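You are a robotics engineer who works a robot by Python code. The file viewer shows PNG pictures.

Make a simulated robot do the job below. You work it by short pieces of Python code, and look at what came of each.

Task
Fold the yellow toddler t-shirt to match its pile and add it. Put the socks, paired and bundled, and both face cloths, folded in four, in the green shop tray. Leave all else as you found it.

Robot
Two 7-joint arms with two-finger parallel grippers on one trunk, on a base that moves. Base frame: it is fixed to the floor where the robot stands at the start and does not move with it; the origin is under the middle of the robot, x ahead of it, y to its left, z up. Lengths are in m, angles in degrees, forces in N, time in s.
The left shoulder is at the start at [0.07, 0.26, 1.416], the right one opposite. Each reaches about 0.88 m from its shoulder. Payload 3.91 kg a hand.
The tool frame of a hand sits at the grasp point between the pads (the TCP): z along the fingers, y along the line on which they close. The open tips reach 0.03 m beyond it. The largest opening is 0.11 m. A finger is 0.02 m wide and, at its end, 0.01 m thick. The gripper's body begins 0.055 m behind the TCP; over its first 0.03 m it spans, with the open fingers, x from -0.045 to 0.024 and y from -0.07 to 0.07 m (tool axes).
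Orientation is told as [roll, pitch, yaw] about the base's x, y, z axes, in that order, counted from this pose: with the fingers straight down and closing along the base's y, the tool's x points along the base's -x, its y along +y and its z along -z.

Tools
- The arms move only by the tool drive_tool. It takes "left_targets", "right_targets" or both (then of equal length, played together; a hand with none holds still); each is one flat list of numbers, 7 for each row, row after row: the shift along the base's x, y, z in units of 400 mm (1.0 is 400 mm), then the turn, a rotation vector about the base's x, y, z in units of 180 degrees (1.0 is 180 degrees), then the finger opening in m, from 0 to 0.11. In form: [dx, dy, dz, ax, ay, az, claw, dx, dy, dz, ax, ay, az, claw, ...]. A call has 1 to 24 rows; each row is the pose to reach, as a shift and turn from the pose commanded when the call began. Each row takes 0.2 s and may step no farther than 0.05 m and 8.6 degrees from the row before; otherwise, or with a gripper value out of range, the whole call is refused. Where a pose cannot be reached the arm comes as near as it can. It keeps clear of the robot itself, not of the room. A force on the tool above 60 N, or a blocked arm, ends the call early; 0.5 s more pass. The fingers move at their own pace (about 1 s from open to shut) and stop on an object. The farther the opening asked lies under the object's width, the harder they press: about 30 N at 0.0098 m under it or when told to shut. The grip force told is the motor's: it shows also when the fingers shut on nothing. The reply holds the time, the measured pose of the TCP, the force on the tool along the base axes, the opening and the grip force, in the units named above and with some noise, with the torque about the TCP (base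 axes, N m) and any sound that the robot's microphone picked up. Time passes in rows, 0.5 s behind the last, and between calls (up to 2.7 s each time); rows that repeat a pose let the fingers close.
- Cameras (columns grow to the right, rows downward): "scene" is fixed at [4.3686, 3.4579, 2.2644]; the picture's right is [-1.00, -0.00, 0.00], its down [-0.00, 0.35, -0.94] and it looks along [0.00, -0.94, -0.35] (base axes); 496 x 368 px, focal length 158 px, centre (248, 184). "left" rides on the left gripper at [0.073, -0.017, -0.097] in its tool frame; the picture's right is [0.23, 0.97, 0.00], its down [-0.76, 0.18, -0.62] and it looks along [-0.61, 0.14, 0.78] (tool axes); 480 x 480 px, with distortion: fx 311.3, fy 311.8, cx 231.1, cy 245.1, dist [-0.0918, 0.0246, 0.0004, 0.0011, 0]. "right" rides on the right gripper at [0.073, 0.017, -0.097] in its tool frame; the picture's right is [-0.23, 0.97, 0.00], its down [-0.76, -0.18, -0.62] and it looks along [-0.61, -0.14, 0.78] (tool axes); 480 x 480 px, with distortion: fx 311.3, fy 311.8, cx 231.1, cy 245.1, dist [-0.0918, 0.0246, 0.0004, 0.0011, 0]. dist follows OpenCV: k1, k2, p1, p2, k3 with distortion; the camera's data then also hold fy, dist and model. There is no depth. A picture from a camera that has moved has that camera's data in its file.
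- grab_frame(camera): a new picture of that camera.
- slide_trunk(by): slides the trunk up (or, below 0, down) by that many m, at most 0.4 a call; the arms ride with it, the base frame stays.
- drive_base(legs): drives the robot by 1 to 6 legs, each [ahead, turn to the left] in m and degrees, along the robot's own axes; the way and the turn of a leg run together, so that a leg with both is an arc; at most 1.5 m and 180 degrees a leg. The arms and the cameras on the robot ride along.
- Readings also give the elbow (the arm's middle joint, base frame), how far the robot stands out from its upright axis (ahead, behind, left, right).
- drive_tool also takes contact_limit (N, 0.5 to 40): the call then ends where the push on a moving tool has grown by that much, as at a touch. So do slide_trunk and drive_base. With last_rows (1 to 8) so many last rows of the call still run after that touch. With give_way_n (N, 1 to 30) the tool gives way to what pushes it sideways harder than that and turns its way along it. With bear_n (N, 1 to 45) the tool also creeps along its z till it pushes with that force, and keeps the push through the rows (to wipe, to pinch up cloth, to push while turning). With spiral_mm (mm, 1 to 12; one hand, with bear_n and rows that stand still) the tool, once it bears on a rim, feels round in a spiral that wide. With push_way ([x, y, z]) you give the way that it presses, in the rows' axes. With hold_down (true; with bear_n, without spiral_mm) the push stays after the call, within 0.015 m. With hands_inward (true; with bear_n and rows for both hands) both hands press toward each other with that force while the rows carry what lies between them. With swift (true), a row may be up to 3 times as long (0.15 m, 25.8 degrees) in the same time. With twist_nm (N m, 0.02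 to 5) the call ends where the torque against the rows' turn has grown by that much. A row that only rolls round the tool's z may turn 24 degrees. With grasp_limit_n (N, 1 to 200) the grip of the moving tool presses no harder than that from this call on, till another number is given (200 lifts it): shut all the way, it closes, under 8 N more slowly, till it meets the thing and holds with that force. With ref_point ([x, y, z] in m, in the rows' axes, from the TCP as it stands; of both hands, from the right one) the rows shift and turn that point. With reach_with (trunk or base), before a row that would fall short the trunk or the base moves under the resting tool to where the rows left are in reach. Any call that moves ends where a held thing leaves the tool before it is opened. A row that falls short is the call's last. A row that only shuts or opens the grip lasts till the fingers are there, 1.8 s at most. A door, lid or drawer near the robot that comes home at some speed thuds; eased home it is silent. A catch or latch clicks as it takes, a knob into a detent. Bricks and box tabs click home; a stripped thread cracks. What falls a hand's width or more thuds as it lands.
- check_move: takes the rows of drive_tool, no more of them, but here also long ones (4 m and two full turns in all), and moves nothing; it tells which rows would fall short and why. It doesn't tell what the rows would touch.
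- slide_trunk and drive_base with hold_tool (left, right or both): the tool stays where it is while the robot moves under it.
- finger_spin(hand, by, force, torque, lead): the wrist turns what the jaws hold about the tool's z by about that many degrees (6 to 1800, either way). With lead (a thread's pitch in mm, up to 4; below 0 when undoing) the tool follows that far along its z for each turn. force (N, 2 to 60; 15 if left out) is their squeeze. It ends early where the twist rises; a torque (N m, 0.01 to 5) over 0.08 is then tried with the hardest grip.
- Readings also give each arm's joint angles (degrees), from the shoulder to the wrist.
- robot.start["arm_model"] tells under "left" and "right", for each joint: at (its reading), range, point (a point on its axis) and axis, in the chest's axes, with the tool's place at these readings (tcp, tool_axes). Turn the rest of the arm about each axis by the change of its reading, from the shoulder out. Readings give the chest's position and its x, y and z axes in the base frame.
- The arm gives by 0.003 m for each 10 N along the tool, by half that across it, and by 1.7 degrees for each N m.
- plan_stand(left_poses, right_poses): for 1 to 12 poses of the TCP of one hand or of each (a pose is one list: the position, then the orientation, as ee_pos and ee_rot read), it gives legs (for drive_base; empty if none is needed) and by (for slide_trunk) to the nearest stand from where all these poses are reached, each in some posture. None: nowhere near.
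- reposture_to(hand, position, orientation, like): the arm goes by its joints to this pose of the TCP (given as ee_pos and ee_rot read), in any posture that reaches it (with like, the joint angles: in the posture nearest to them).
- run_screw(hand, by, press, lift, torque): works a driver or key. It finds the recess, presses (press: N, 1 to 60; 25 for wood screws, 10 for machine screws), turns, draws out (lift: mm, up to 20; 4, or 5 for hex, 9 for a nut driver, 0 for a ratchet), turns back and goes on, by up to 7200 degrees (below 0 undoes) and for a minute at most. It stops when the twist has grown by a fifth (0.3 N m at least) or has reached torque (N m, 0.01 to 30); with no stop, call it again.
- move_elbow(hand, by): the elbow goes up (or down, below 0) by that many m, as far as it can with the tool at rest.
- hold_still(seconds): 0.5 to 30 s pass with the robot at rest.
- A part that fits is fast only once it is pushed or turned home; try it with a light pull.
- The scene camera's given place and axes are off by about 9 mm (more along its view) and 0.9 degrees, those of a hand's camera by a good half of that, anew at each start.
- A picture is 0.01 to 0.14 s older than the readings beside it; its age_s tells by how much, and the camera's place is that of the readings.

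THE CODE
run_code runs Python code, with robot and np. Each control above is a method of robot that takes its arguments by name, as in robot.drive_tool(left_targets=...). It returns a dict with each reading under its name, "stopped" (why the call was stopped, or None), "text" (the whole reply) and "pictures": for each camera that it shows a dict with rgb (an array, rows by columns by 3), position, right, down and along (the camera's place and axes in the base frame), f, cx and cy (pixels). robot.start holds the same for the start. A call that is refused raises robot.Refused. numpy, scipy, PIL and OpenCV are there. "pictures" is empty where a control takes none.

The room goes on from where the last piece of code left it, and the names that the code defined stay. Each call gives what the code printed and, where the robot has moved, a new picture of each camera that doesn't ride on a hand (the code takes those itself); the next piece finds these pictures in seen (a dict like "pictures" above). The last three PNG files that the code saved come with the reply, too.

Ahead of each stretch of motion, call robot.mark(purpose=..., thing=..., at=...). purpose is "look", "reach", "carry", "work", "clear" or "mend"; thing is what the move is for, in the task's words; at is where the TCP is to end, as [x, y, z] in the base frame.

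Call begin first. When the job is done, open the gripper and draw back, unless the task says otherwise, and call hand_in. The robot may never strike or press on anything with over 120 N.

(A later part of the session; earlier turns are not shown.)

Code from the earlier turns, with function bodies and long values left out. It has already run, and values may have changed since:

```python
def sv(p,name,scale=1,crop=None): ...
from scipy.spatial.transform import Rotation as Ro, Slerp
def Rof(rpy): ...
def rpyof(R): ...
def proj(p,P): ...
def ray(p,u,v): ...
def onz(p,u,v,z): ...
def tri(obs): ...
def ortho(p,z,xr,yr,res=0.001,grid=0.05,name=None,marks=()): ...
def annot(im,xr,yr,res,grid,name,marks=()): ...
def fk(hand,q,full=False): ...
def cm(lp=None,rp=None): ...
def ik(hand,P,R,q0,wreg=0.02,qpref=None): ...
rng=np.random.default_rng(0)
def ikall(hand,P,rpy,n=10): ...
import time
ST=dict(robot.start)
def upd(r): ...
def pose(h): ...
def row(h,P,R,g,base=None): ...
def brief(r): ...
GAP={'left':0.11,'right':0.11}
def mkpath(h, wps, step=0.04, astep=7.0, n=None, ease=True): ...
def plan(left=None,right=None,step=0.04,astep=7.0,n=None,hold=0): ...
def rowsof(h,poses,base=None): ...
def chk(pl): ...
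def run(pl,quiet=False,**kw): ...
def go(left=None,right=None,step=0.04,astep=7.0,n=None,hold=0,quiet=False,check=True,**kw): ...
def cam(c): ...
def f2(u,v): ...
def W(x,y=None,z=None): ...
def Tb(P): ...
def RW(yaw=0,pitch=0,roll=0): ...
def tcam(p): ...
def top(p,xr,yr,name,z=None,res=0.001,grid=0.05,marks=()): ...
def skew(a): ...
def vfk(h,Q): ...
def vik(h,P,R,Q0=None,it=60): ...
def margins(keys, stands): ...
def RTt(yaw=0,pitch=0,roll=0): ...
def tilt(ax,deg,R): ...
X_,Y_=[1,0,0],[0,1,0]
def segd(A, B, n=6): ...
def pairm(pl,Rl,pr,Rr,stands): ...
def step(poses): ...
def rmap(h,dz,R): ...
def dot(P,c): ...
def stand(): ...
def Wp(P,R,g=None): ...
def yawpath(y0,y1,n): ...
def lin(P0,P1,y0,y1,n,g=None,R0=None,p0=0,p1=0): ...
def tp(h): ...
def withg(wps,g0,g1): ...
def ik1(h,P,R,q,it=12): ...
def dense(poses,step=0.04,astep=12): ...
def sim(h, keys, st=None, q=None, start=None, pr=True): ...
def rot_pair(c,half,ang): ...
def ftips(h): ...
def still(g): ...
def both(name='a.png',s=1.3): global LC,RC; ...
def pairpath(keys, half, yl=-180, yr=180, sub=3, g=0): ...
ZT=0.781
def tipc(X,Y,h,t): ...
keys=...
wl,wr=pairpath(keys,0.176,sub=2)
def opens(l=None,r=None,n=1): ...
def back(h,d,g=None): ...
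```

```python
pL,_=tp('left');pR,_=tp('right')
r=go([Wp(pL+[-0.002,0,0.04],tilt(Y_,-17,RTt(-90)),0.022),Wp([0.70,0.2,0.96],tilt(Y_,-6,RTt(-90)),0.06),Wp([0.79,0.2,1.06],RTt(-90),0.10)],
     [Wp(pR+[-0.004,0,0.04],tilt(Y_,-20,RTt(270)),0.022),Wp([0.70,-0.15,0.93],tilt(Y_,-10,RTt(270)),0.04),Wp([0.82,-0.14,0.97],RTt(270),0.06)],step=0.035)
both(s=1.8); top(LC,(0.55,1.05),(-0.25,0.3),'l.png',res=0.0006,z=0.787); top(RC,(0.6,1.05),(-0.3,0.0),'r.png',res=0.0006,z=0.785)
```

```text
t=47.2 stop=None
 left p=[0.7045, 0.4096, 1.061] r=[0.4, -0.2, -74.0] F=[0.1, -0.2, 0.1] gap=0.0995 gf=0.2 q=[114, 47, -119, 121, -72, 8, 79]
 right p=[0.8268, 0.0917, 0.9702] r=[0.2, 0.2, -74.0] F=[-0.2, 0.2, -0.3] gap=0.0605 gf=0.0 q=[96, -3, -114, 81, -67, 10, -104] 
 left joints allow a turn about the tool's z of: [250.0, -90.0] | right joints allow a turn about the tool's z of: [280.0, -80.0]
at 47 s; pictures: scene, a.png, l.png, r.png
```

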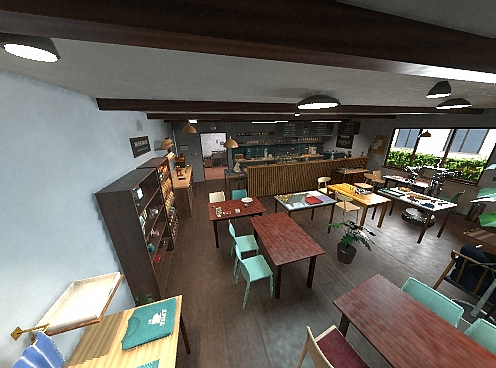

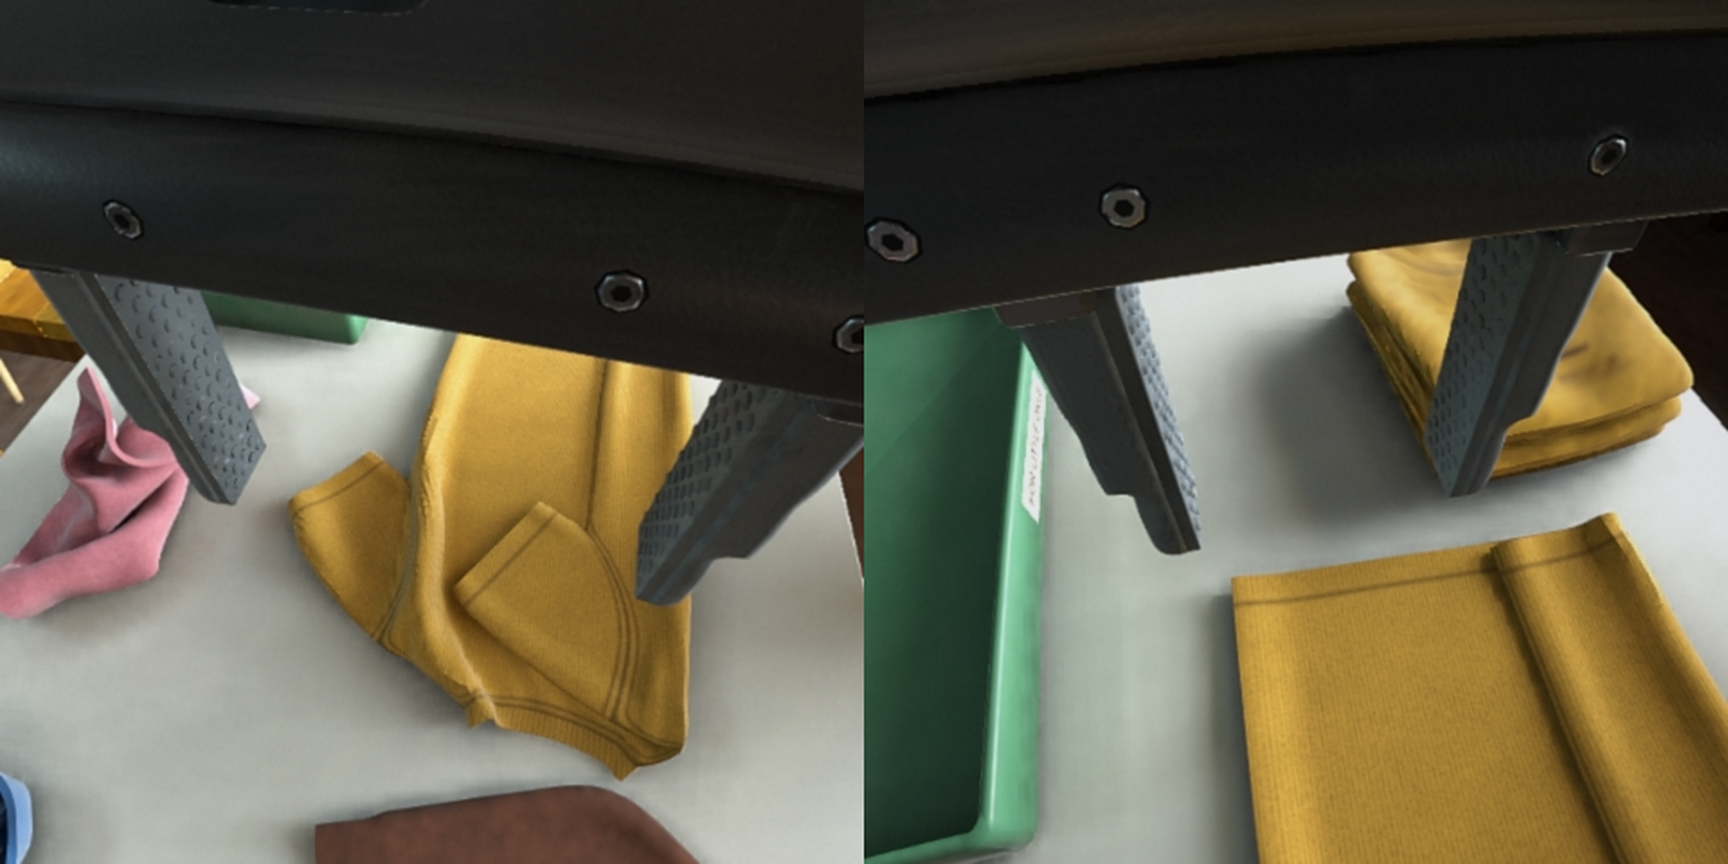

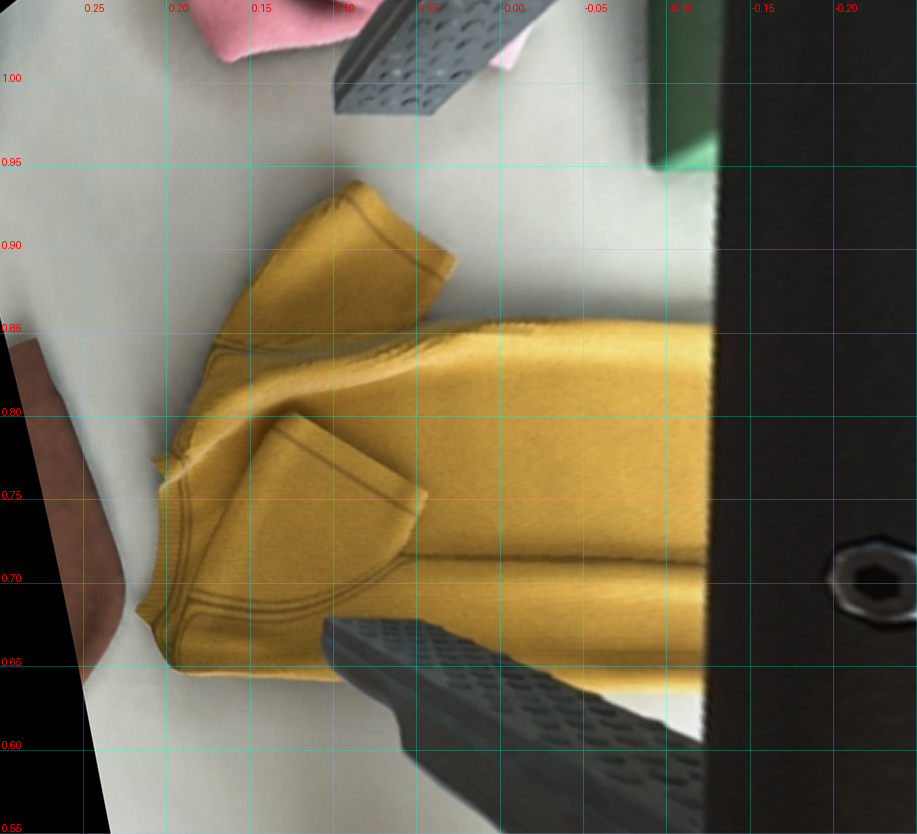

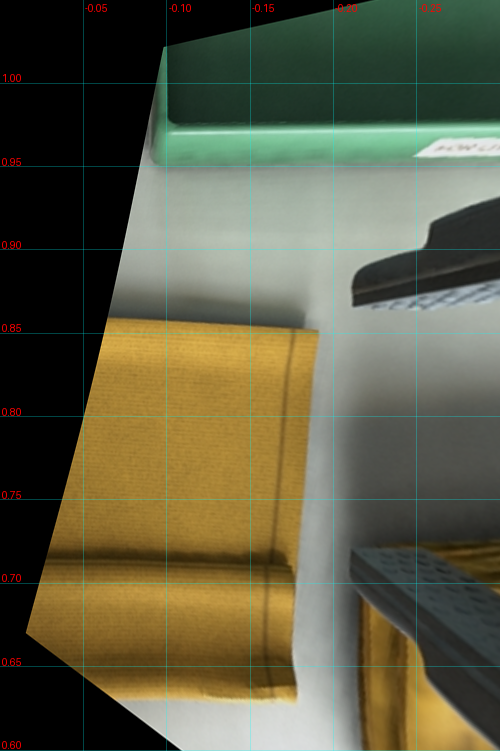

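```python
robot.mark(purpose='reach',thing='yellow toddler t-shirt: second side',at=[float(v) for v in W(0.926,0.08,0.812)])
r=go([Wp([0.90,0.10,0.92],RTt(-90),0.055),Wp([0.926,0.08,0.845],RTt(-90),0.04)],[Wp([0.843,-0.168,0.89],RTt(270),0.036),Wp([0.846,-0.172,0.845],RTt(270),0.028)],step=0.04)
both(s=1.8)
def near(h,name,z=0.785,d=0.08):
    P,_=tp(h); top(LC if h=='left' else RC,(P[0]-d,P[0]+d),(P[1]-d,P[1]+d),name,res=d/300,grid=0.02,z=z,marks=ftips(h))
near('left','l.png');near('right','r.png')
```

```text
t=49.5 stop=None
 left p=[0.8676, 0.3317, 0.8441] r=[-0.1, 0.3, -73.9] F=[-0.1, -0.2, -0.1] gap=0.0397 gf=0.1 q=[84, 16, -124, 64, -56, 9, 61]
 right p=[0.8601, 0.0672, 0.8446] r=[-0.1, 0.1, -73.9] F=[-0.1, -0.1, 0.2] gap=0.0294 gf=0.0 q=[84, -5, -123, 63, -57, 8, -116] 
 left joints allow a turn about the tool's z of: [240.0, -130.0] | right joints allow a turn about the tool's z of: [310.0, -70.0]
at 50 s; pictures: scene, a.png, l.png, r.png
```

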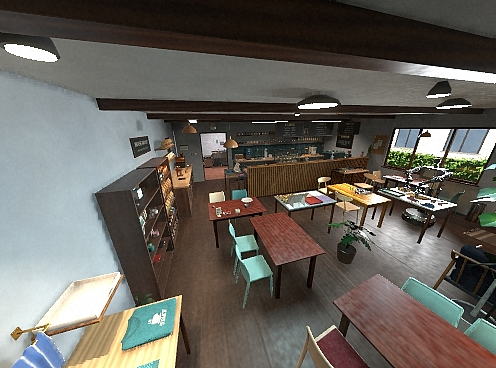

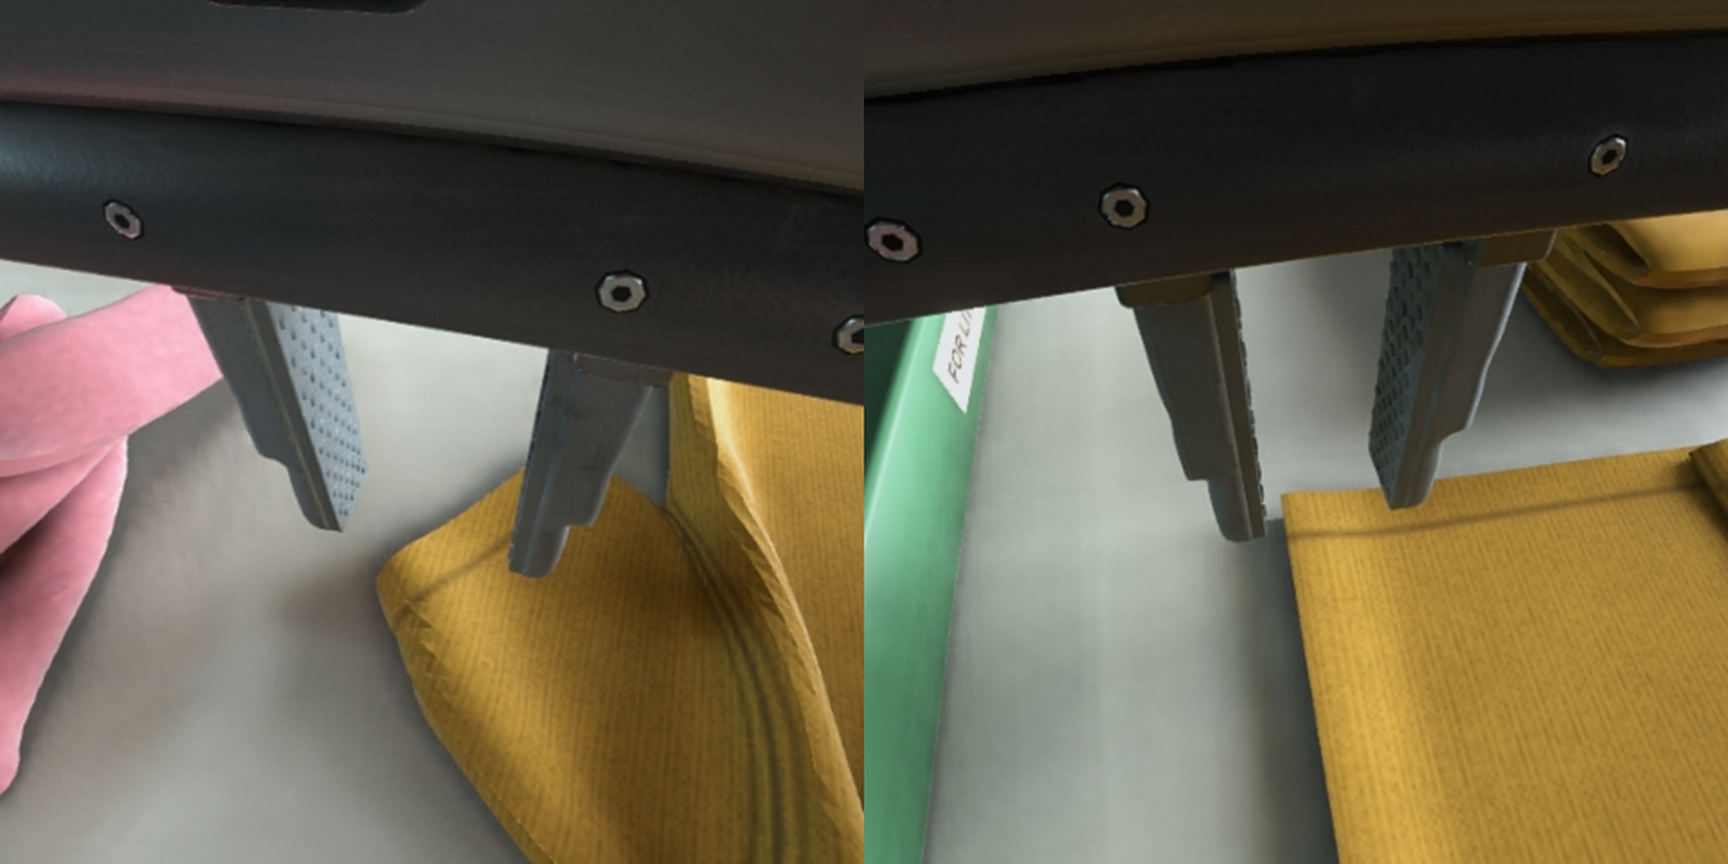

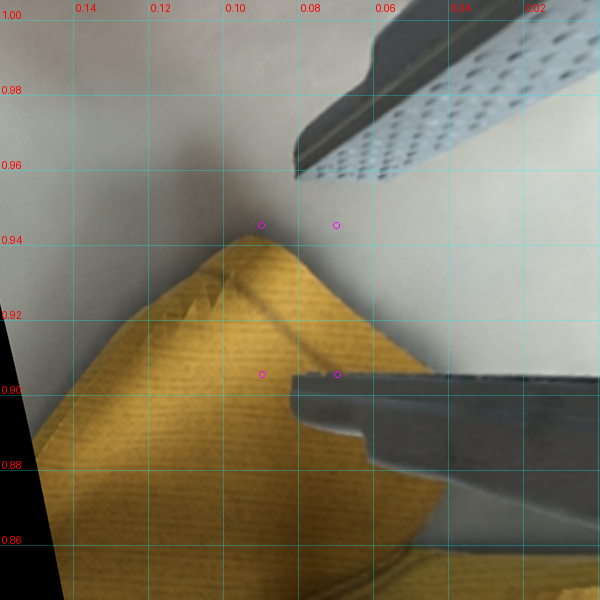

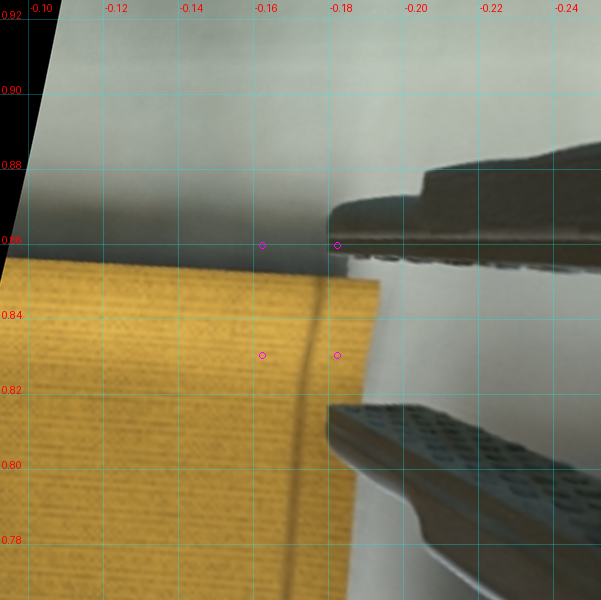

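```python
ZC=0.8105
def pinch(spec,bear=6,n=5,pre=3,zc=None,desc=True):
    # spec: hand -> (table xy, table R, way (table axes) in which the hand shifts while closing, or None)
    if desc:
        w={h:[Wp([v[0][0],v[0][1],(zc or ZC)+0.008],v[1]),Wp([v[0][0],v[0][1],zc or ZC],v[1])] for h,v in spec.items()}
        go(w.get('left'),w.get('right'),step=0.014,quiet=True)
    kw={}
    for h,v in spec.items():
        g0=GAP[h]; rows=still(g0)*pre; d=np.zeros(3) if v[2] is None else W(np.r_[v[2],0.])
        for i in range(1,n+1):
            g=g0+(0.006-g0)*i/n; rows+=list(d*(g0-g)/2/0.4)+[0,0,0,g]
        rows+=list(d*(g0-0.005)/2/0.4)+[0,0,0,0]; rows+=list(d*(g0-0.005)/2/0.4)+[0,0,0,0]
        kw[h+'_targets']=[float(x) for x in rows]; GAP[h]=0
    r=upd(robot.drive_tool(bear_n=bear,**kw)); brief(r); return r
pinch({'left':([0.928,0.086],RTt(-90),[-1,0]),'right':([0.847,-0.172],RTt(270),[-1,0])})
both(s=1.8); print(tp('left')[0],tp('right')[0])
```

```text
t=54.7 stop=None
 left p=[0.8519, 0.3343, 0.8121] r=[-0.1, 0.2, -74.0] F=[0.3, -0.2, 8.1] gap=0.0032 gf=28.5 q=[80, 17, -123, 64, -54, 6, 60]
 right p=[0.8508, 0.0653, 0.8125] r=[0.0, 0.1, -73.9] F=[-0.3, 0.4, 5.5] gap=0.0023 gf=30.0 q=[80, -5, -125, 61, -55, 7, -116] 
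 left joints allow a turn about the tool's z of: [240.0, -130.0] | right joints allow a turn about the tool's z of: [320.0, -70.0]
[0.91104441 0.08653432 0.8121    ] [ 0.83584057 -0.17174187  0.8125    ]
at 55 s; pictures: scene, a.png
```

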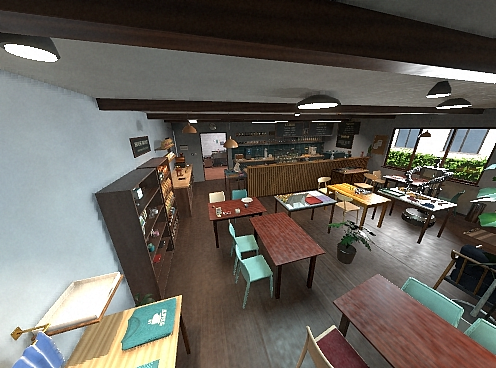

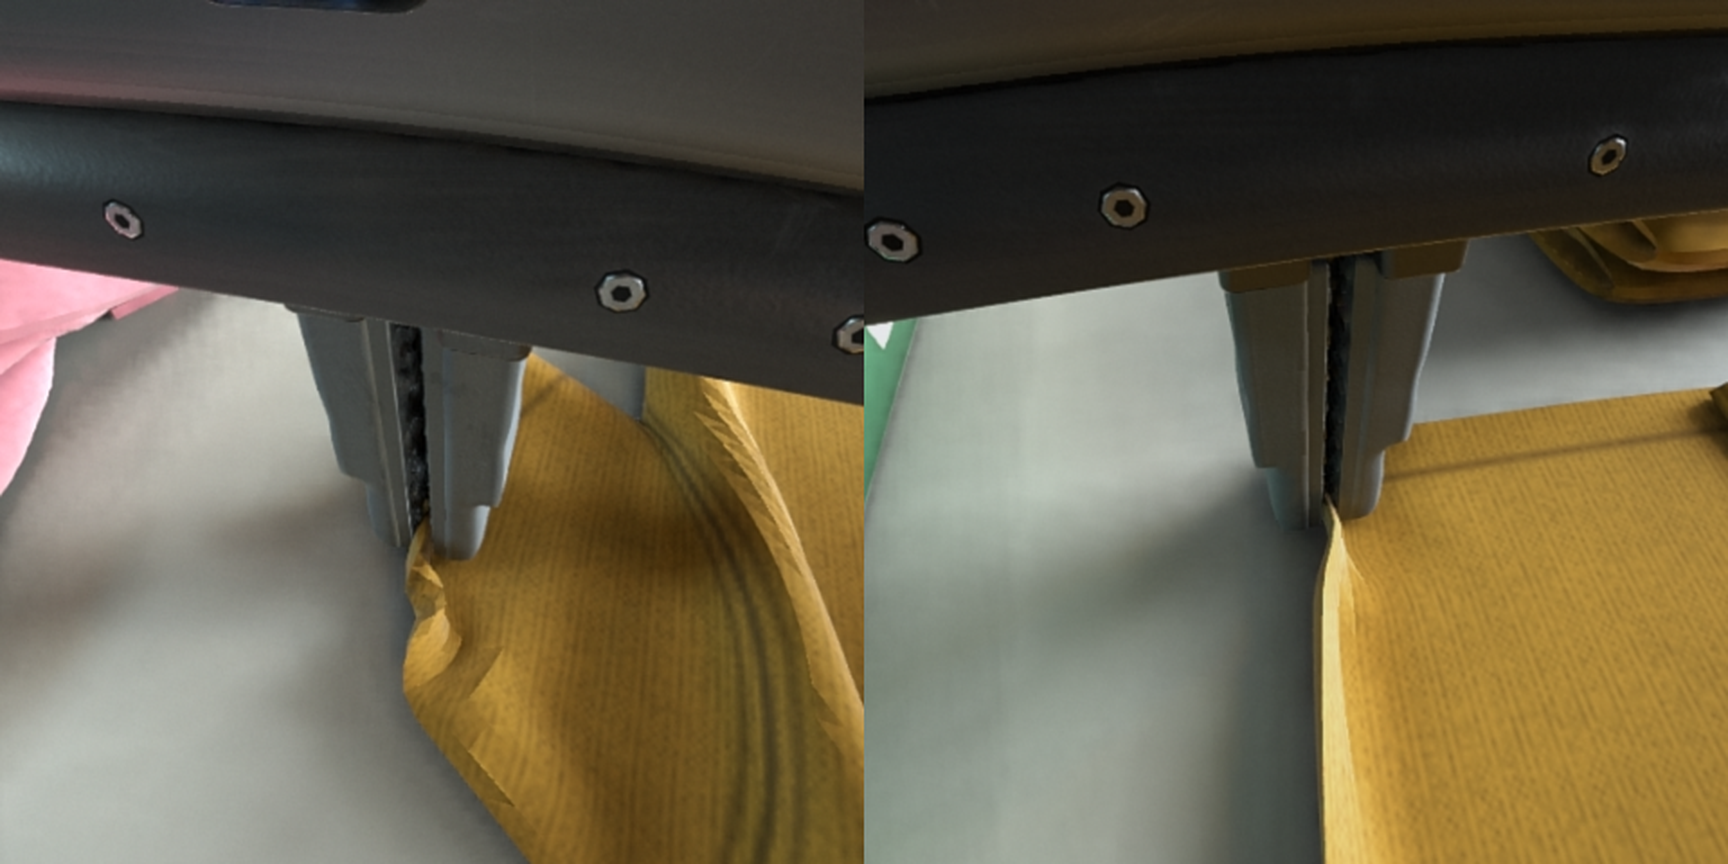

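```python
robot.mark(purpose='work',thing='yellow toddler t-shirt: fold the second side in',at=[float(v) for v in W(0.70,0.087,0.835)])
def sync(pl_,pr_,sub=2):
    # equal-length waypoint lists (table axes) -> rows in step, spline-smoothed
    from scipy.interpolate import PchipInterpolator as PC
    out={}
    for h,w in(('left',pl_),('right',pr_)):
        if not w: continue
        P0,Ra=tp(h); Ps=np.array([P0]+[k[0] for k in w],float); u=np.arange(len(Ps)); f=PC(u,Ps); sl=Slerp(u,Ro.from_matrix([Ra]+[k[1] for k in w]))
        gs=[GAP[h]]
        for k in w: gs.append(k[2] if len(k)>2 and k[2] is not None else gs[-1])
        out[h]=[Wp(f(s),sl(s).as_matrix(),float(np.interp(s,u,gs))) for s in np.linspace(0,u[-1],sub*u[-1]+1)[1:]]
    return out
def play(pl,**kw):
    t=chk(pl)
    if 'every row is in reach' not in t: raise RuntimeError(t)
    return run(pl,**kw)
def tipk(X,Y,h,R,g=None): return (np.array([X,Y,ZT+h])-0.03*R[:,2],R,g)
kl=[tipk(X,0.087,h,tilt(Y_,t,RTt(-90))) for X,h,t in[(0.906,0.02,0),(0.893,0.048,-3),(0.865,0.082,-8),(0.82,0.102,-14),(0.77,0.09,-20),(0.735,0.057,-26),(0.712,0.028,-30)]]
kr=[tipk(X,-0.171,h,tilt(Y_,t,RTt(270))) for X,h,t in[(0.834,0.009,0),(0.829,0.02,-2),(0.818,0.034,-6),(0.80,0.042,-10),(0.78,0.038,-15),(0.768,0.028,-19),(0.762,0.019,-22)]]
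r=play(sync(kl,kr))
both(s=1.8)
top(LC,(0.6,0.9),(-0.05,0.25),'l.png',res=0.0005,z=0.792); top(RC,(0.6,0.9),(-0.3,-0.05),'r.png',res=0.0005,z=0.788)
```

```text
t=58.0 stop=None
 left p=[0.6457, 0.275, 0.8325] r=[30.0, -0.2, -74.1] F=[0.6, -0.1, -0.1] gap=0.0031 gf=28.5 q=[78, 4, -143, 126, -79, -62, 144]
 right p=[0.7687, 0.0418, 0.8253] r=[21.9, -0.3, -74.5] F=[-0.3, -0.2, 0.2] gap=0.0022 gf=29.8 q=[81, 1, -126, 100, -56, -37, -90] 
 left joints allow a turn about the tool's z of: [310.0, -30.0] | right joints allow a turn about the tool's z of: [280.0, -90.0]
at 59 s; pictures: scene, a.png, l.png, r.png
```

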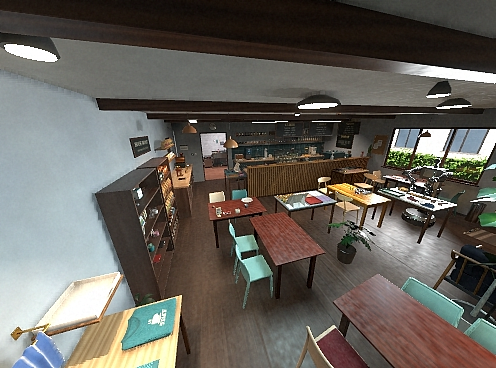

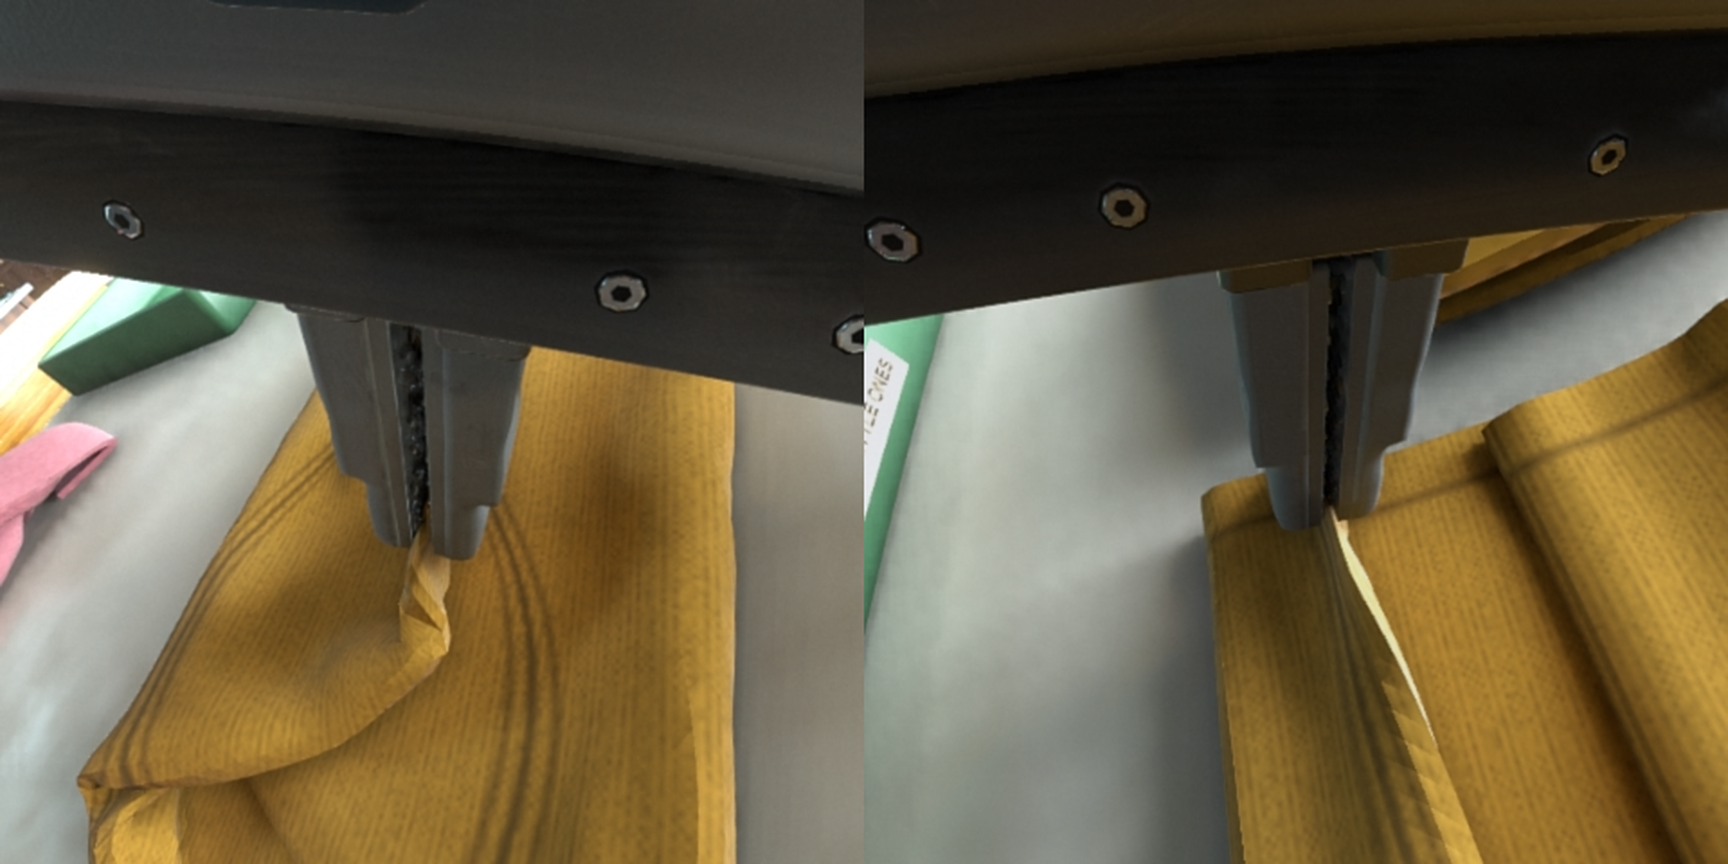

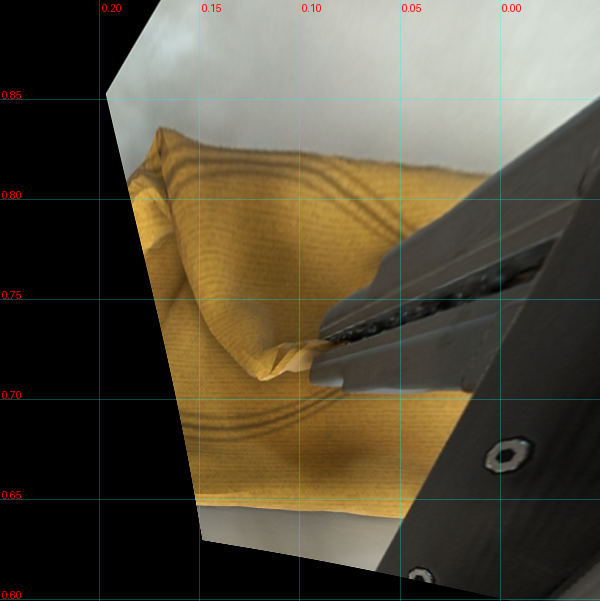

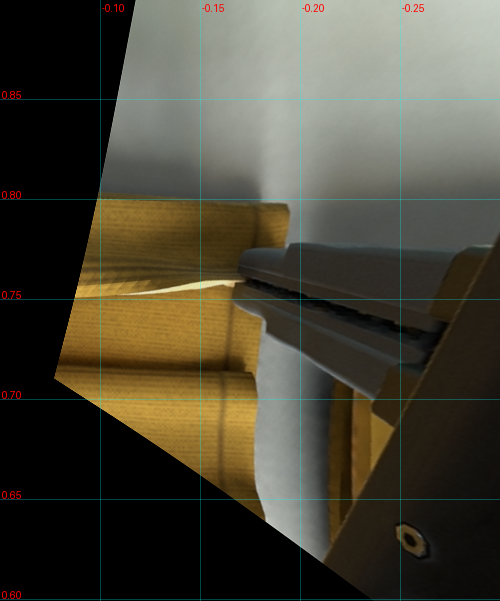

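```python
r=play(sync([tipk(0.698,0.083,0.024,tilt(Y_,-24,RTt(-90)))],[tipk(0.760,-0.171,0.016,tilt(Y_,-22,RTt(270)))],sub=2))
robot.mark(purpose='clear',thing='yellow toddler t-shirt',at=[float(v) for v in W(0.72,0.22,1.02)])
opens(0.018,0.014)
pL,_=tp('left');pR,_=tp('right')
r=go([Wp(pL+[-0.008,0,0.04],tilt(Y_,-18,RTt(-90)),0.02),Wp([0.70,0.16,0.96],tilt(Y_,-6,RTt(-90)),0.06),Wp([0.72,0.23,1.04],RTt(-90),0.10)],
     [Wp(pR+[-0.012,0,0.035],tilt(Y_,-20,RTt(270)),0.016),Wp([0.76,-0.14,0.93],tilt(Y_,-10,RTt(255)),0.04),Wp([0.78,-0.10,0.99],RTt(225),0.07)],step=0.035)
both(s=1.8); top(LC,(0.55,0.95),(-0.25,0.3),'l.png',res=0.0006,z=0.79); top(RC,(0.55,0.95),(-0.3,0.1),'r.png',res=0.0006,z=0.787)
```

```text
t=59.4 stop=None
 left p=[0.6367, 0.2704, 0.8319] r=[24.1, -0.3, -74.0] F=[0.8, 0.2, -0.6] gap=0.0031 gf=28.5 q=[80, 10, -138, 126, -70, -57, 130]
 right p=[0.7671, 0.0432, 0.8249] r=[21.9, 0.1, -74.0] F=[0.1, -0.3, 0.2] gap=0.0022 gf=30.7 q=[81, 1, -126, 100, -55, -37, -91] 
 left joints allow a turn about the tool's z of: [300.0, -40.0] | right joints allow a turn about the tool's z of: [280.0, -90.0]
t=62.9 stop=None
 left p=[0.6285, 0.4194, 1.04] r=[0.1, 0.3, -74.3] F=[0.2, -0.2, 0.0] gap=0.1002 gf=0.0 q=[116, 54, -123, 136, -72, 2, 85]
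 right p=[0.7769, 0.1188, 0.9903] r=[0.2, 0.2, -118.8] F=[0.1, -0.5, 0.3] gap=0.0697 gf=0.0 q=[98, -5, -109, 88, -70, 8, -49] 
 left joints allow a turn about the tool's z of: [250.0, -80.0] | right joints allow a turn about the tool's z of: [220.0, -140.0]
at 63 s; pictures: scene, a.png, l.png, r.png
```

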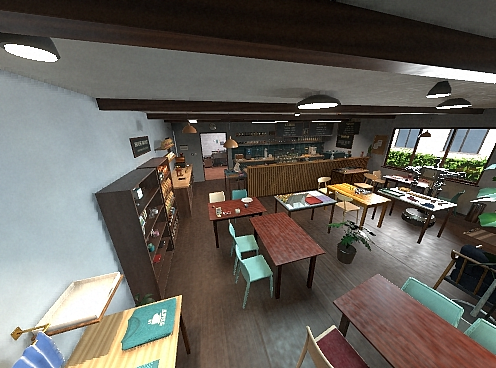

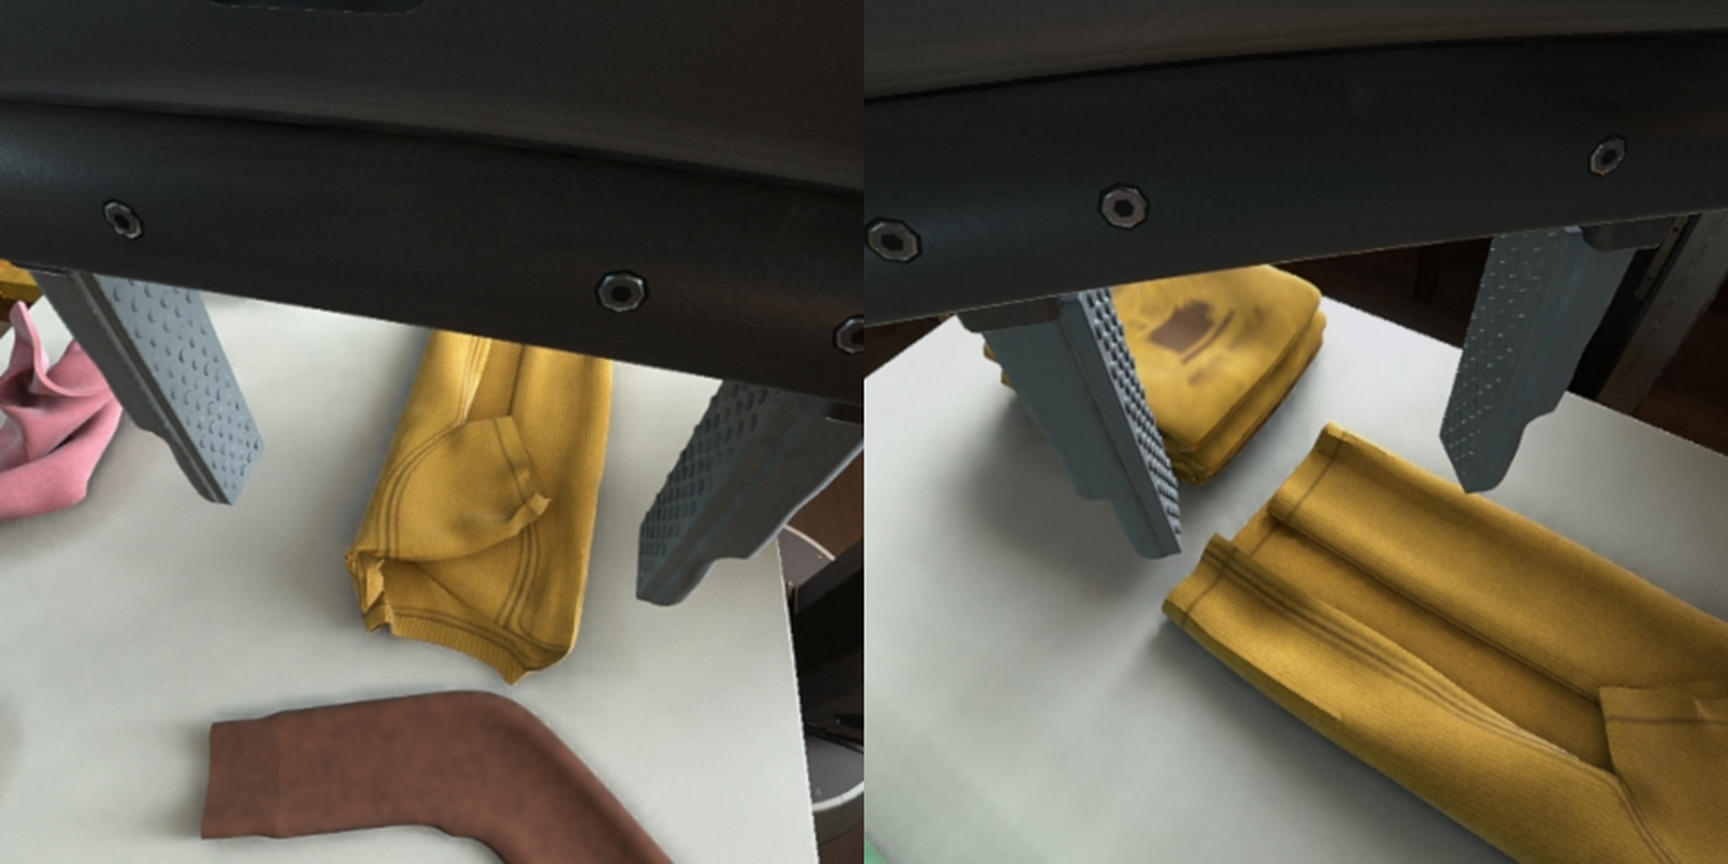

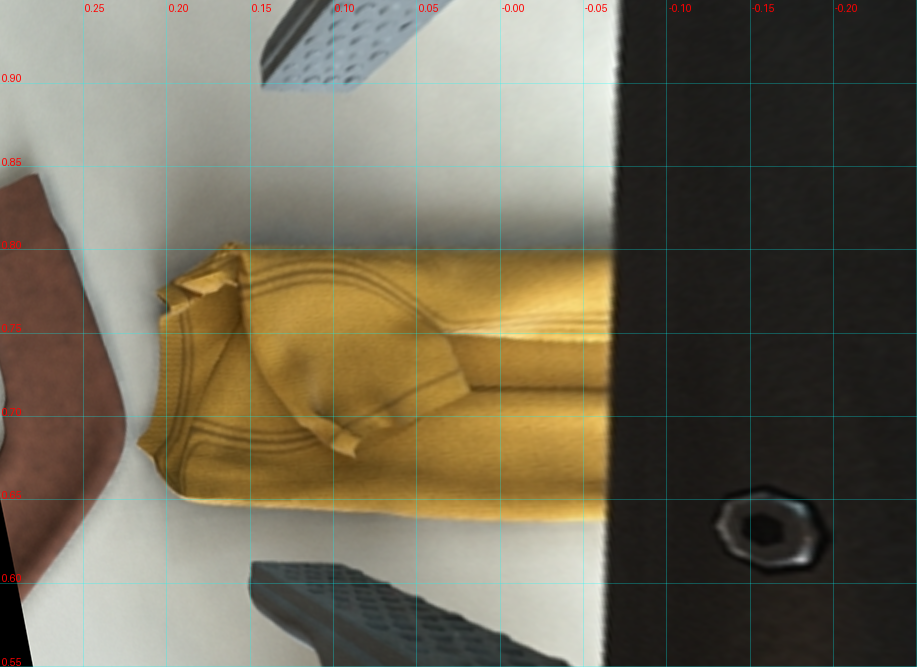

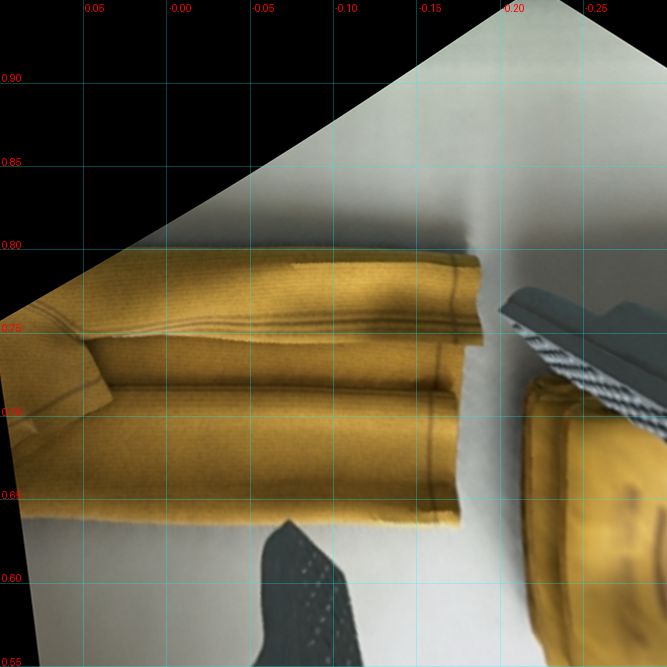

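```python
st0=stand(); print(st0)
def halfkeys(near_hand,h0,h1,yn,yf,lean,zc,tn=-14,tf=10):
    out={}
    for role,X,yw,t in(('n',0.668,yn,tn),('f',0.785,yf,tf)):
        h=near_hand if role=='n' else ('left' if near_hand=='right' else 'right')
        Rb=tilt(Y_,t,RTt(yw)); S0_=[st0[0],st0[1],h0,zc]; S1_=[st0[0],st0[1],h1,zc]
        y0=-90 if h=='left' else 225
        ks=[(tp(h)[0],tp(h)[1],S0_)]
        for s in(0.33,0.66): ks.append((tp(h)[0]*(1-s)+np.array([X,0.18,0.9])*s,RTt(y0+(yw-y0)*s),S0_))
        ks+=[(tipk(X,0.18,0.05,Rb)[0],Rb,S0_),(tipk(X,0.18,0,Rb)[0],Rb,S0_),(tipk(X,0.01,0.17,Rb)[0],Rb,S0_),(tipk(X,0.01,0.17,Rb)[0],Rb,S1_)]
        Re=tilt(X_,lean,Rb); ks.append((tipk(X-0.008,-0.15,0.03,Re)[0],Re,S1_)); out[h]=ks
    return out
t0=time.time()
for nh,yn,yf in[('left',-180,180),('left',-360,180),('right',180,-180),('right',360,-180)]:
    for h0,h1 in[(12,-15),(22,-25)]:
        K=halfkeys(nh,h0,h1,yn,yf,15,st0[3]); print(nh,yn,yf,h0,h1)
        for h in K: sim(h,K[h])
print(time.time()-t0)
```

```text
[ 0.297 -0.062 -7.8    1.29 ]
left -180 180 12 -15
left [(13, 4), (23, 5), (23, 3), (22, 3), (23, 3), (12, 2), (-9, 4), (0, 2)] [  82.  -23. -128.   92.  -76.  -10.   41.]
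right [(18, 5), (23, 5), (11, 2), (-9, 2), (-9, 2), (-9, 2), (-9, 2), (-9, 2)] [  80.   -6. -119.   63.  -53.   19.  -33.]
left -180 180 22 -25
left [(15, 4), (24, 3), (24, 3), (22, 3), (24, 3), (6, 2), (-9, 4), (-9, 4)] [  84.  -15. -130.  102.  -73.  -10.   52.]
right [(18, 5), (22, 5), (23, 5), (5, 2), (0, 2), (9, 2), (-9, 2), (-9, 2)] [  78.  -23. -128.   43.  -53.   33.  -40.]
left -360 180 12 -15
left [(13, 4), (22, 5), (23, 3), (-9, 7), (-9, 3), (-9, 7), (-9, 4), (0, 2)] [  82.  -23. -128.   92.  -76.  -10. -139.]
right [(18, 5), (23, 5), (11, 2), (-9, 2), (-9, 2), (-9, 2), (-9, 2), (-9, 2)] [  80.   -6. -119.   63.  -53.   19.  -33.]
left -360 180 22 -25
left [(15, 4), (24, 3), (24, 3), (-9, 3), (-9, 3), (-9, 3), (-9, 4), (-9, 4)] [  84.  -15. -130.  102.  -73.  -10. -128.]
right [(18, 5), (22, 5), (23, 5), (5, 2), (0, 2), (9, 2), (-9, 2), (-9, 2)] [  78.  -23. -128.   43.  -53.   33.  -40.]
right 180 -180 12 -15
right [(18, 5), (23, 5), (10, 2), (-9, 2), (-9, 2), (-9, 2), (-9, 2), (-9, 2)] [  74.    8. -117.  112.  -49.  -38.  -10.]
left [(13, 4), (23, 5), (23, 3), (20, 3), (21, 3), (11, 2), (20, 5), (7, 2)] [  82.  -15. -131.   55.  -69.   24.   -1.]
right 180 -180 22 -25
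right [(18, 5), (22, 5), (21, 2), (0, 2), (1, 2), (4, 2), (-9, 2), (-9, 2)] [  72.    0. -113.  104.  -52.  -32.  -19.]
left [(15, 4), (24, 3), (23, 3), (12, 2), (9, 2), (-9, 2), (14, 2), (18, 5)] [  84.    1. -127.   73.  -66.   17.   10.]
right 360 -180 12 -15
right [(18, 5), (24, 2), (9, 2), (-9, 2), (-9, 2), (-9, 2), (-9, 2), (-9, 2)] [  91.   -8. -145.  113.  -22.  -33. -172.]
left [(13, 4), (23, 5), (23, 3), (20, 3), (21, 3), (11, 2), (20, 5), (7, 2)] [  82.  -15. -131.   55.  -69.   24.   -1.]
right 360 -180 22 -25
right [(18, 5), (22, 4), (20, 2), (0, 2), (0, 2), (4, 2), (-9, 2), (-9, 2)] [  95.  -21. -147.  106.  -14.  -24. -172.]
left [(15, 4), (24, 3), (23, 3), (12, 2), (9, 2), (-9, 2), (14, 2), (18, 5)] [  84.    1. -127.   73.  -66.   17.   10.]
2.5340774059295654
at 63 s; pictures: none, as the robot has not moved
```

```python
def sim2(keys,pr=True,q0=None,start=None,st=None):
    # keys: (PL,RL,PR,RR,stand or None)
    q={h:np.array(ST[h+'_joint angles']) for h in('left','right')} if q0 is None else dict(q0)
    prev=start or {h:tp(h) for h in q}; st=np.array(stand() if st is None else st); res=[]
    for PL,RL,PR,RR,s1 in keys:
        s1=st if s1 is None else np.array(s1,float); tg={'left':(np.array(PL,float),RL),'right':(np.array(PR,float),RR)}
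        n=max([len(dense([prev[h],tg[h]]))-1 for h in q]+[int(abs(s1[2]-st[2])/6)+1]); m_={'left':(99,0),'right':(99,0)}; dm=9
        for i in range(1,n+1):
            s=st+(s1-st)*i/n; Rz=Ro.from_euler('z',-s[2],degrees=True).as_matrix(); ln=[]
            for h in q:
                P=prev[h][0]+(tg[h][0]-prev[h][0])*i/n; R=Slerp([0,1],Ro.from_matrix([prev[h][1],tg[h][1]]))(i/n).as_matrix()
                q[h],m,j,pts=ik1(h,Rz@(P-s[[0,1,3]]),Rz@R,q[h]); m_[h]=min(m_[h],(int(m),j)); ln.append(pts[None,[1,3,5,6]])
            dm=min(dm,segd(*ln)[0])
        res.append((m_['left'],m_['right'],round(float(dm),2))); prev=tg; st=s1
    if pr: print(' | '.join('%d/%d %d/%d %.2f'%(*a,*b,d) for a,b,d in res))
    return res,q
def hk(nh,hs,ys,lean_end=18,own=10,zc=1.29,tn=-14,tf=8):
    K={}
    for role,X,Y0,t in(('n',0.668,0.18,tn),('f',0.78,0.172,tf)):
        h=nh if role=='n' else('left' if nh=='right' else 'right'); yw=-180 if h=='left' else 180; sg=-1 if h=='left' else 1
        Rb=tilt(Y_,t,RTt(yw)); S=[[st0[0],st0[1],a,zc] for a in hs]
        Rzz=Ro.from_euler('z',hs[0]-st0[2],degrees=True).as_matrix(); c=np.array([st0[0],st0[1],0])
        ks=[(Rzz@(tp(h)[0]-c)+c,Rzz@tp(h)[1],S[0]),(tipk(X,Y0,0.05,Rb)[0],Rb,S[0]),(tipk(X,Y0,0,Rb)[0],Rb,S[0])]
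        for i,y in enumerate(ys):
            R=tilt(X_,sg*own,Rb); P=tipk(X-0.003*i,y,0.17-abs(y-0.01),R)[0]; ks+=[(P,R,S[i]),(P,R,S[i+1])]
        Re=tilt(X_,lean_end,Rb); ks.append((tipk(X-0.008,-0.15,0.03,Re)[0],Re,S[-1])); K[h]=ks
    return [(a[0],a[1],b[0],b[1],a[2]) for a,b in zip(K['left'],K['right'])]
for nh in('left','right'):
    for hs,ys,own in[((26,2,-22),(0.05,-0.06),8),((26,5,-20),(0.04,-0.07),10),((24,-18),(-0.03,),25),((24,-14),(-0.02,),25)]:
        print(nh,hs,ys,own); sim2(hk(nh,hs,ys,own=own))
```

```text
left (26, 2, -22) (0.05, -0.06) 8
4/4 15/2 0.32 | 7/4 15/2 0.18 | 26/3 12/2 0.18 | 17/2 21/2 0.18 | 9/4 10/2 0.18 | 13/4 16/2 0.18 | 4/4 -9/2 0.16 | 3/2 -9/2 0.13
left (26, 5, -20) (0.04, -0.07) 10
4/4 15/2 0.32 | 7/4 15/2 0.18 | 26/3 12/2 0.18 | 17/2 22/2 0.18 | 11/4 18/2 0.18 | 14/2 22/2 0.18 | 8/4 -9/2 0.18 | 2/2 3/2 0.14
left (24, -18) (-0.03,) 25
4/4 15/2 0.32 | 7/4 12/2 0.18 | 26/3 9/2 0.18 | 22/2 20/2 0.18 | -9/4 7/2 0.21 | 0/2 9/2 0.15
left (24, -14) (-0.02,) 25
4/4 15/2 0.32 | 7/4 12/2 0.18 | 26/3 9/2 0.18 | 23/2 20/2 0.18 | -9/4 12/2 0.21 | -9/2 14/2 0.16
right (26, 2, -22) (0.05, -0.06) 8
4/4 15/2 0.32 | 7/2 4/2 0.10 | 4/2 4/2 0.11 | 2/2 9/2 0.12 | 10/2 4/2 0.17 | 22/2 8/2 0.18 | 27/5 3/2 0.18 | 14/5 9/2 0.17
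right (26, 5, -20) (0.04, -0.07) 10
4/4 15/2 0.32 | 7/2 4/2 0.10 | 4/2 4/2 0.11 | 3/2 8/2 0.12 | 11/2 8/2 0.18 | 18/2 11/2 0.18 | 25/2 8/2 0.18 | 13/2 15/2 0.17
right (24, -18) (-0.03,) 25
4/4 15/2 0.32 | 11/2 2/2 0.10 | 8/2 2/2 0.12 | 7/2 -9/4 0.14 | 16/2 2/4 0.22 | 10/2 19/2 0.17
right (24, -14) (-0.02,) 25
4/4 15/2 0.32 | 11/2 2/2 0.10 | 8/2 2/2 0.12 | 9/2 -9/4 0.14 | 17/2 2/4 0.22 | 3/2 20/2 0.17
at 63 s; pictures: none, as the robot has not moved
```

```python
def hk2(p):
    h0,h1,h2,y1,y2,oL1,oL2,oR1,oR2,eL,eR,zc,tn,tf=p; K={}
    for h,X,Y0,t,os_,e in(('left',0.668,0.18,tn,(-oL1,-oL2),eL),('right',0.78,0.172,tf,(oR1,oR2),eR)):
        yw=-180 if h=='left' else 180; Rb=tilt(Y_,t,RTt(yw)); S=[[st0[0],st0[1],a,zc] for a in(h0,h1,h2)]
        ks=[(tipk(X,Y0,0,Rb)[0],Rb,S[0])]
        for i,y in enumerate((y1,y2)):
            R=tilt(X_,os_[i],Rb); P=tipk(X-0.003*i,y,0.17-abs(y-0.01),R)[0]; ks+=[(P,R,S[i]),(P,R,S[i+1])]
        Re=tilt(X_,e,Rb); ks.append((tipk(X-0.008,-0.15,0.03,Re)[0],Re,S[-1])); K[h]=ks
    return K
def batch(Ps):
    Ks=[hk2(p) for p in Ps]; out=[];ln=[]
    for h in('left','right'):
        P=np.array([k[0] for K in Ks for k in K[h]]);R=np.array([k[1] for K in Ks for k in K[h]]);S=np.array([k[2] for K in Ks for k in K[h]])
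        Rz=Ro.from_euler('z',-S[:,2:3],degrees=True).as_matrix()
        Q,m,pts=vik(h,np.einsum('nij,nj->ni',Rz,P-S[:,[0,1,3]]),Rz@R,Q0=[80,5,-120,90,-62,0,0]); out.append(m.reshape(len(Ps),-1)); ln.append(pts[:,[1,3,5,6]])
    return np.hstack(out),segd(*ln).reshape(len(Ps),-1).min(1)
lo=np.array([20,-5,-28,0.0,-0.11,0,0,0,5,5,15,1.29,-16,6]);hi=np.array([36,15,-8,0.10,-0.02,15,20,20,28,25,28,1.40,-8,16])
mu=(lo+hi)/2;sd=(hi-lo)/3
for it in range(7):
    Ps=np.clip(mu+sd*rng.standard_normal((150,len(mu))),lo,hi); M,d=batch(Ps)
    sc=-np.log(np.exp(-M/3).sum(1))*3-200*np.maximum(0.16-d,0)+0.15*(Ps[:,9]+Ps[:,10])/2-np.maximum(22-(Ps[:,13]-Ps[:,12]),0)
    el=Ps[np.argsort(-sc)[:20]]; mu=el.mean(0); sd=el.std(0)*1.1+1e-4
M,d=batch([mu]); print(np.round(mu,3),np.round(M),d)
```

```text
[ 33.119   8.882 -15.36    0.066  -0.084  12.541  16.791  16.639  26.352
   5.22   26.917   1.35  -12.232  10.338] [[27. 20. 24. 23. 23. 11. 21. 34. 23. 38. 14. 20.]] [0.1767658]
at 63 s; pictures: none, as the robot has not moved
```

```python
robot.mark(purpose='reach',thing='yellow toddler t-shirt: shoulder corners',at=[float(v) for v in W(0.664,0.195,0.812)])
def turn(to,hold='both',ahead=0.0):
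    kw={'hold_tool':hold} if hold else {}
    r=upd(robot.drive_base(legs=[[float(ahead),float(to-stand()[2])]],**kw)); 
    print('turn',r['stopped'],stand(),np.round(tp('left')[0],3),np.round(tp('right')[0],3),np.round(r['left_joint angles']),np.round(r['right_joint angles'])); return r
r=upd(robot.slide_trunk(by=0.06,hold_tool='both')); print(r['stopped'])
turn(33)
RN=tilt(Y_,-12,RTt(-180)); RF=tilt(Y_,10,RTt(180))
def Wk(k): return Wp(*k)
wl=[Wp([0.68,0.215,0.97],tilt(Y_,-6,RTt(-135)),0.07),Wk(tipk(0.664,0.197,0.08,RN,0.036)),Wk(tipk(0.664,0.197,0.04,RN,0.036))]
wr=[Wp([0.83,0.04,0.96],tilt(Y_,5,RTt(202)),0.06),Wk(tipk(0.80,0.17,0.08,RF,0.042)),Wk(tipk(0.785,0.186,0.04,RF,0.042))]
pl=plan(wl,wr,astep=7.5); print(chk(pl))
```

```text
None
turn None [ 0.298 -0.058 33.3    1.35 ] [0.718 0.231 1.04 ] [ 0.78  -0.099  0.99 ] [ 100.   -2. -117.   87.  -63.   12.   56.] [  92.   45. -118.  129.  -68.  -15.  -22.]
every row is in reach
at 71 s; pictures: scene
```

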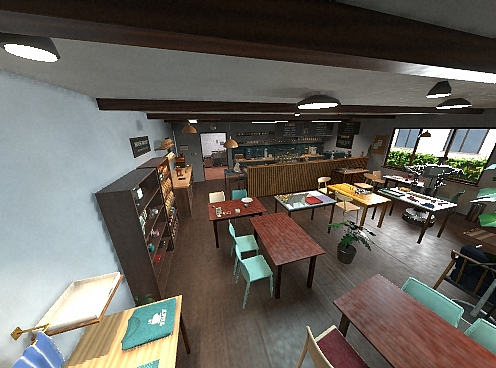

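```python
for X in (0.785,0.775,0.765,0.755,0.745,0.73,0.71):
    wr2=wr[:2]+[Wk(tipk(X,0.186,0.04,RF,0.042))]
    print(X,chk(plan(wl,wr2,astep=7.5)))
```

```text
0.785 every row is in reach
0.775 every row is in reach
0.765 every row is in reach
0.755 every row is in reach
0.745 every row is in reach
0.73 every row is in reach
0.71 right hand would fall short: row 14, 15 (row 14: the arm would meet the other arm; short by 0.006 m and 0.0 degrees; the last pose is in reach with the trunk moved by -0.55 m; with reach_with the robot looks for a place from which the rows are in reach)
at 71 s; pictures: scene
```

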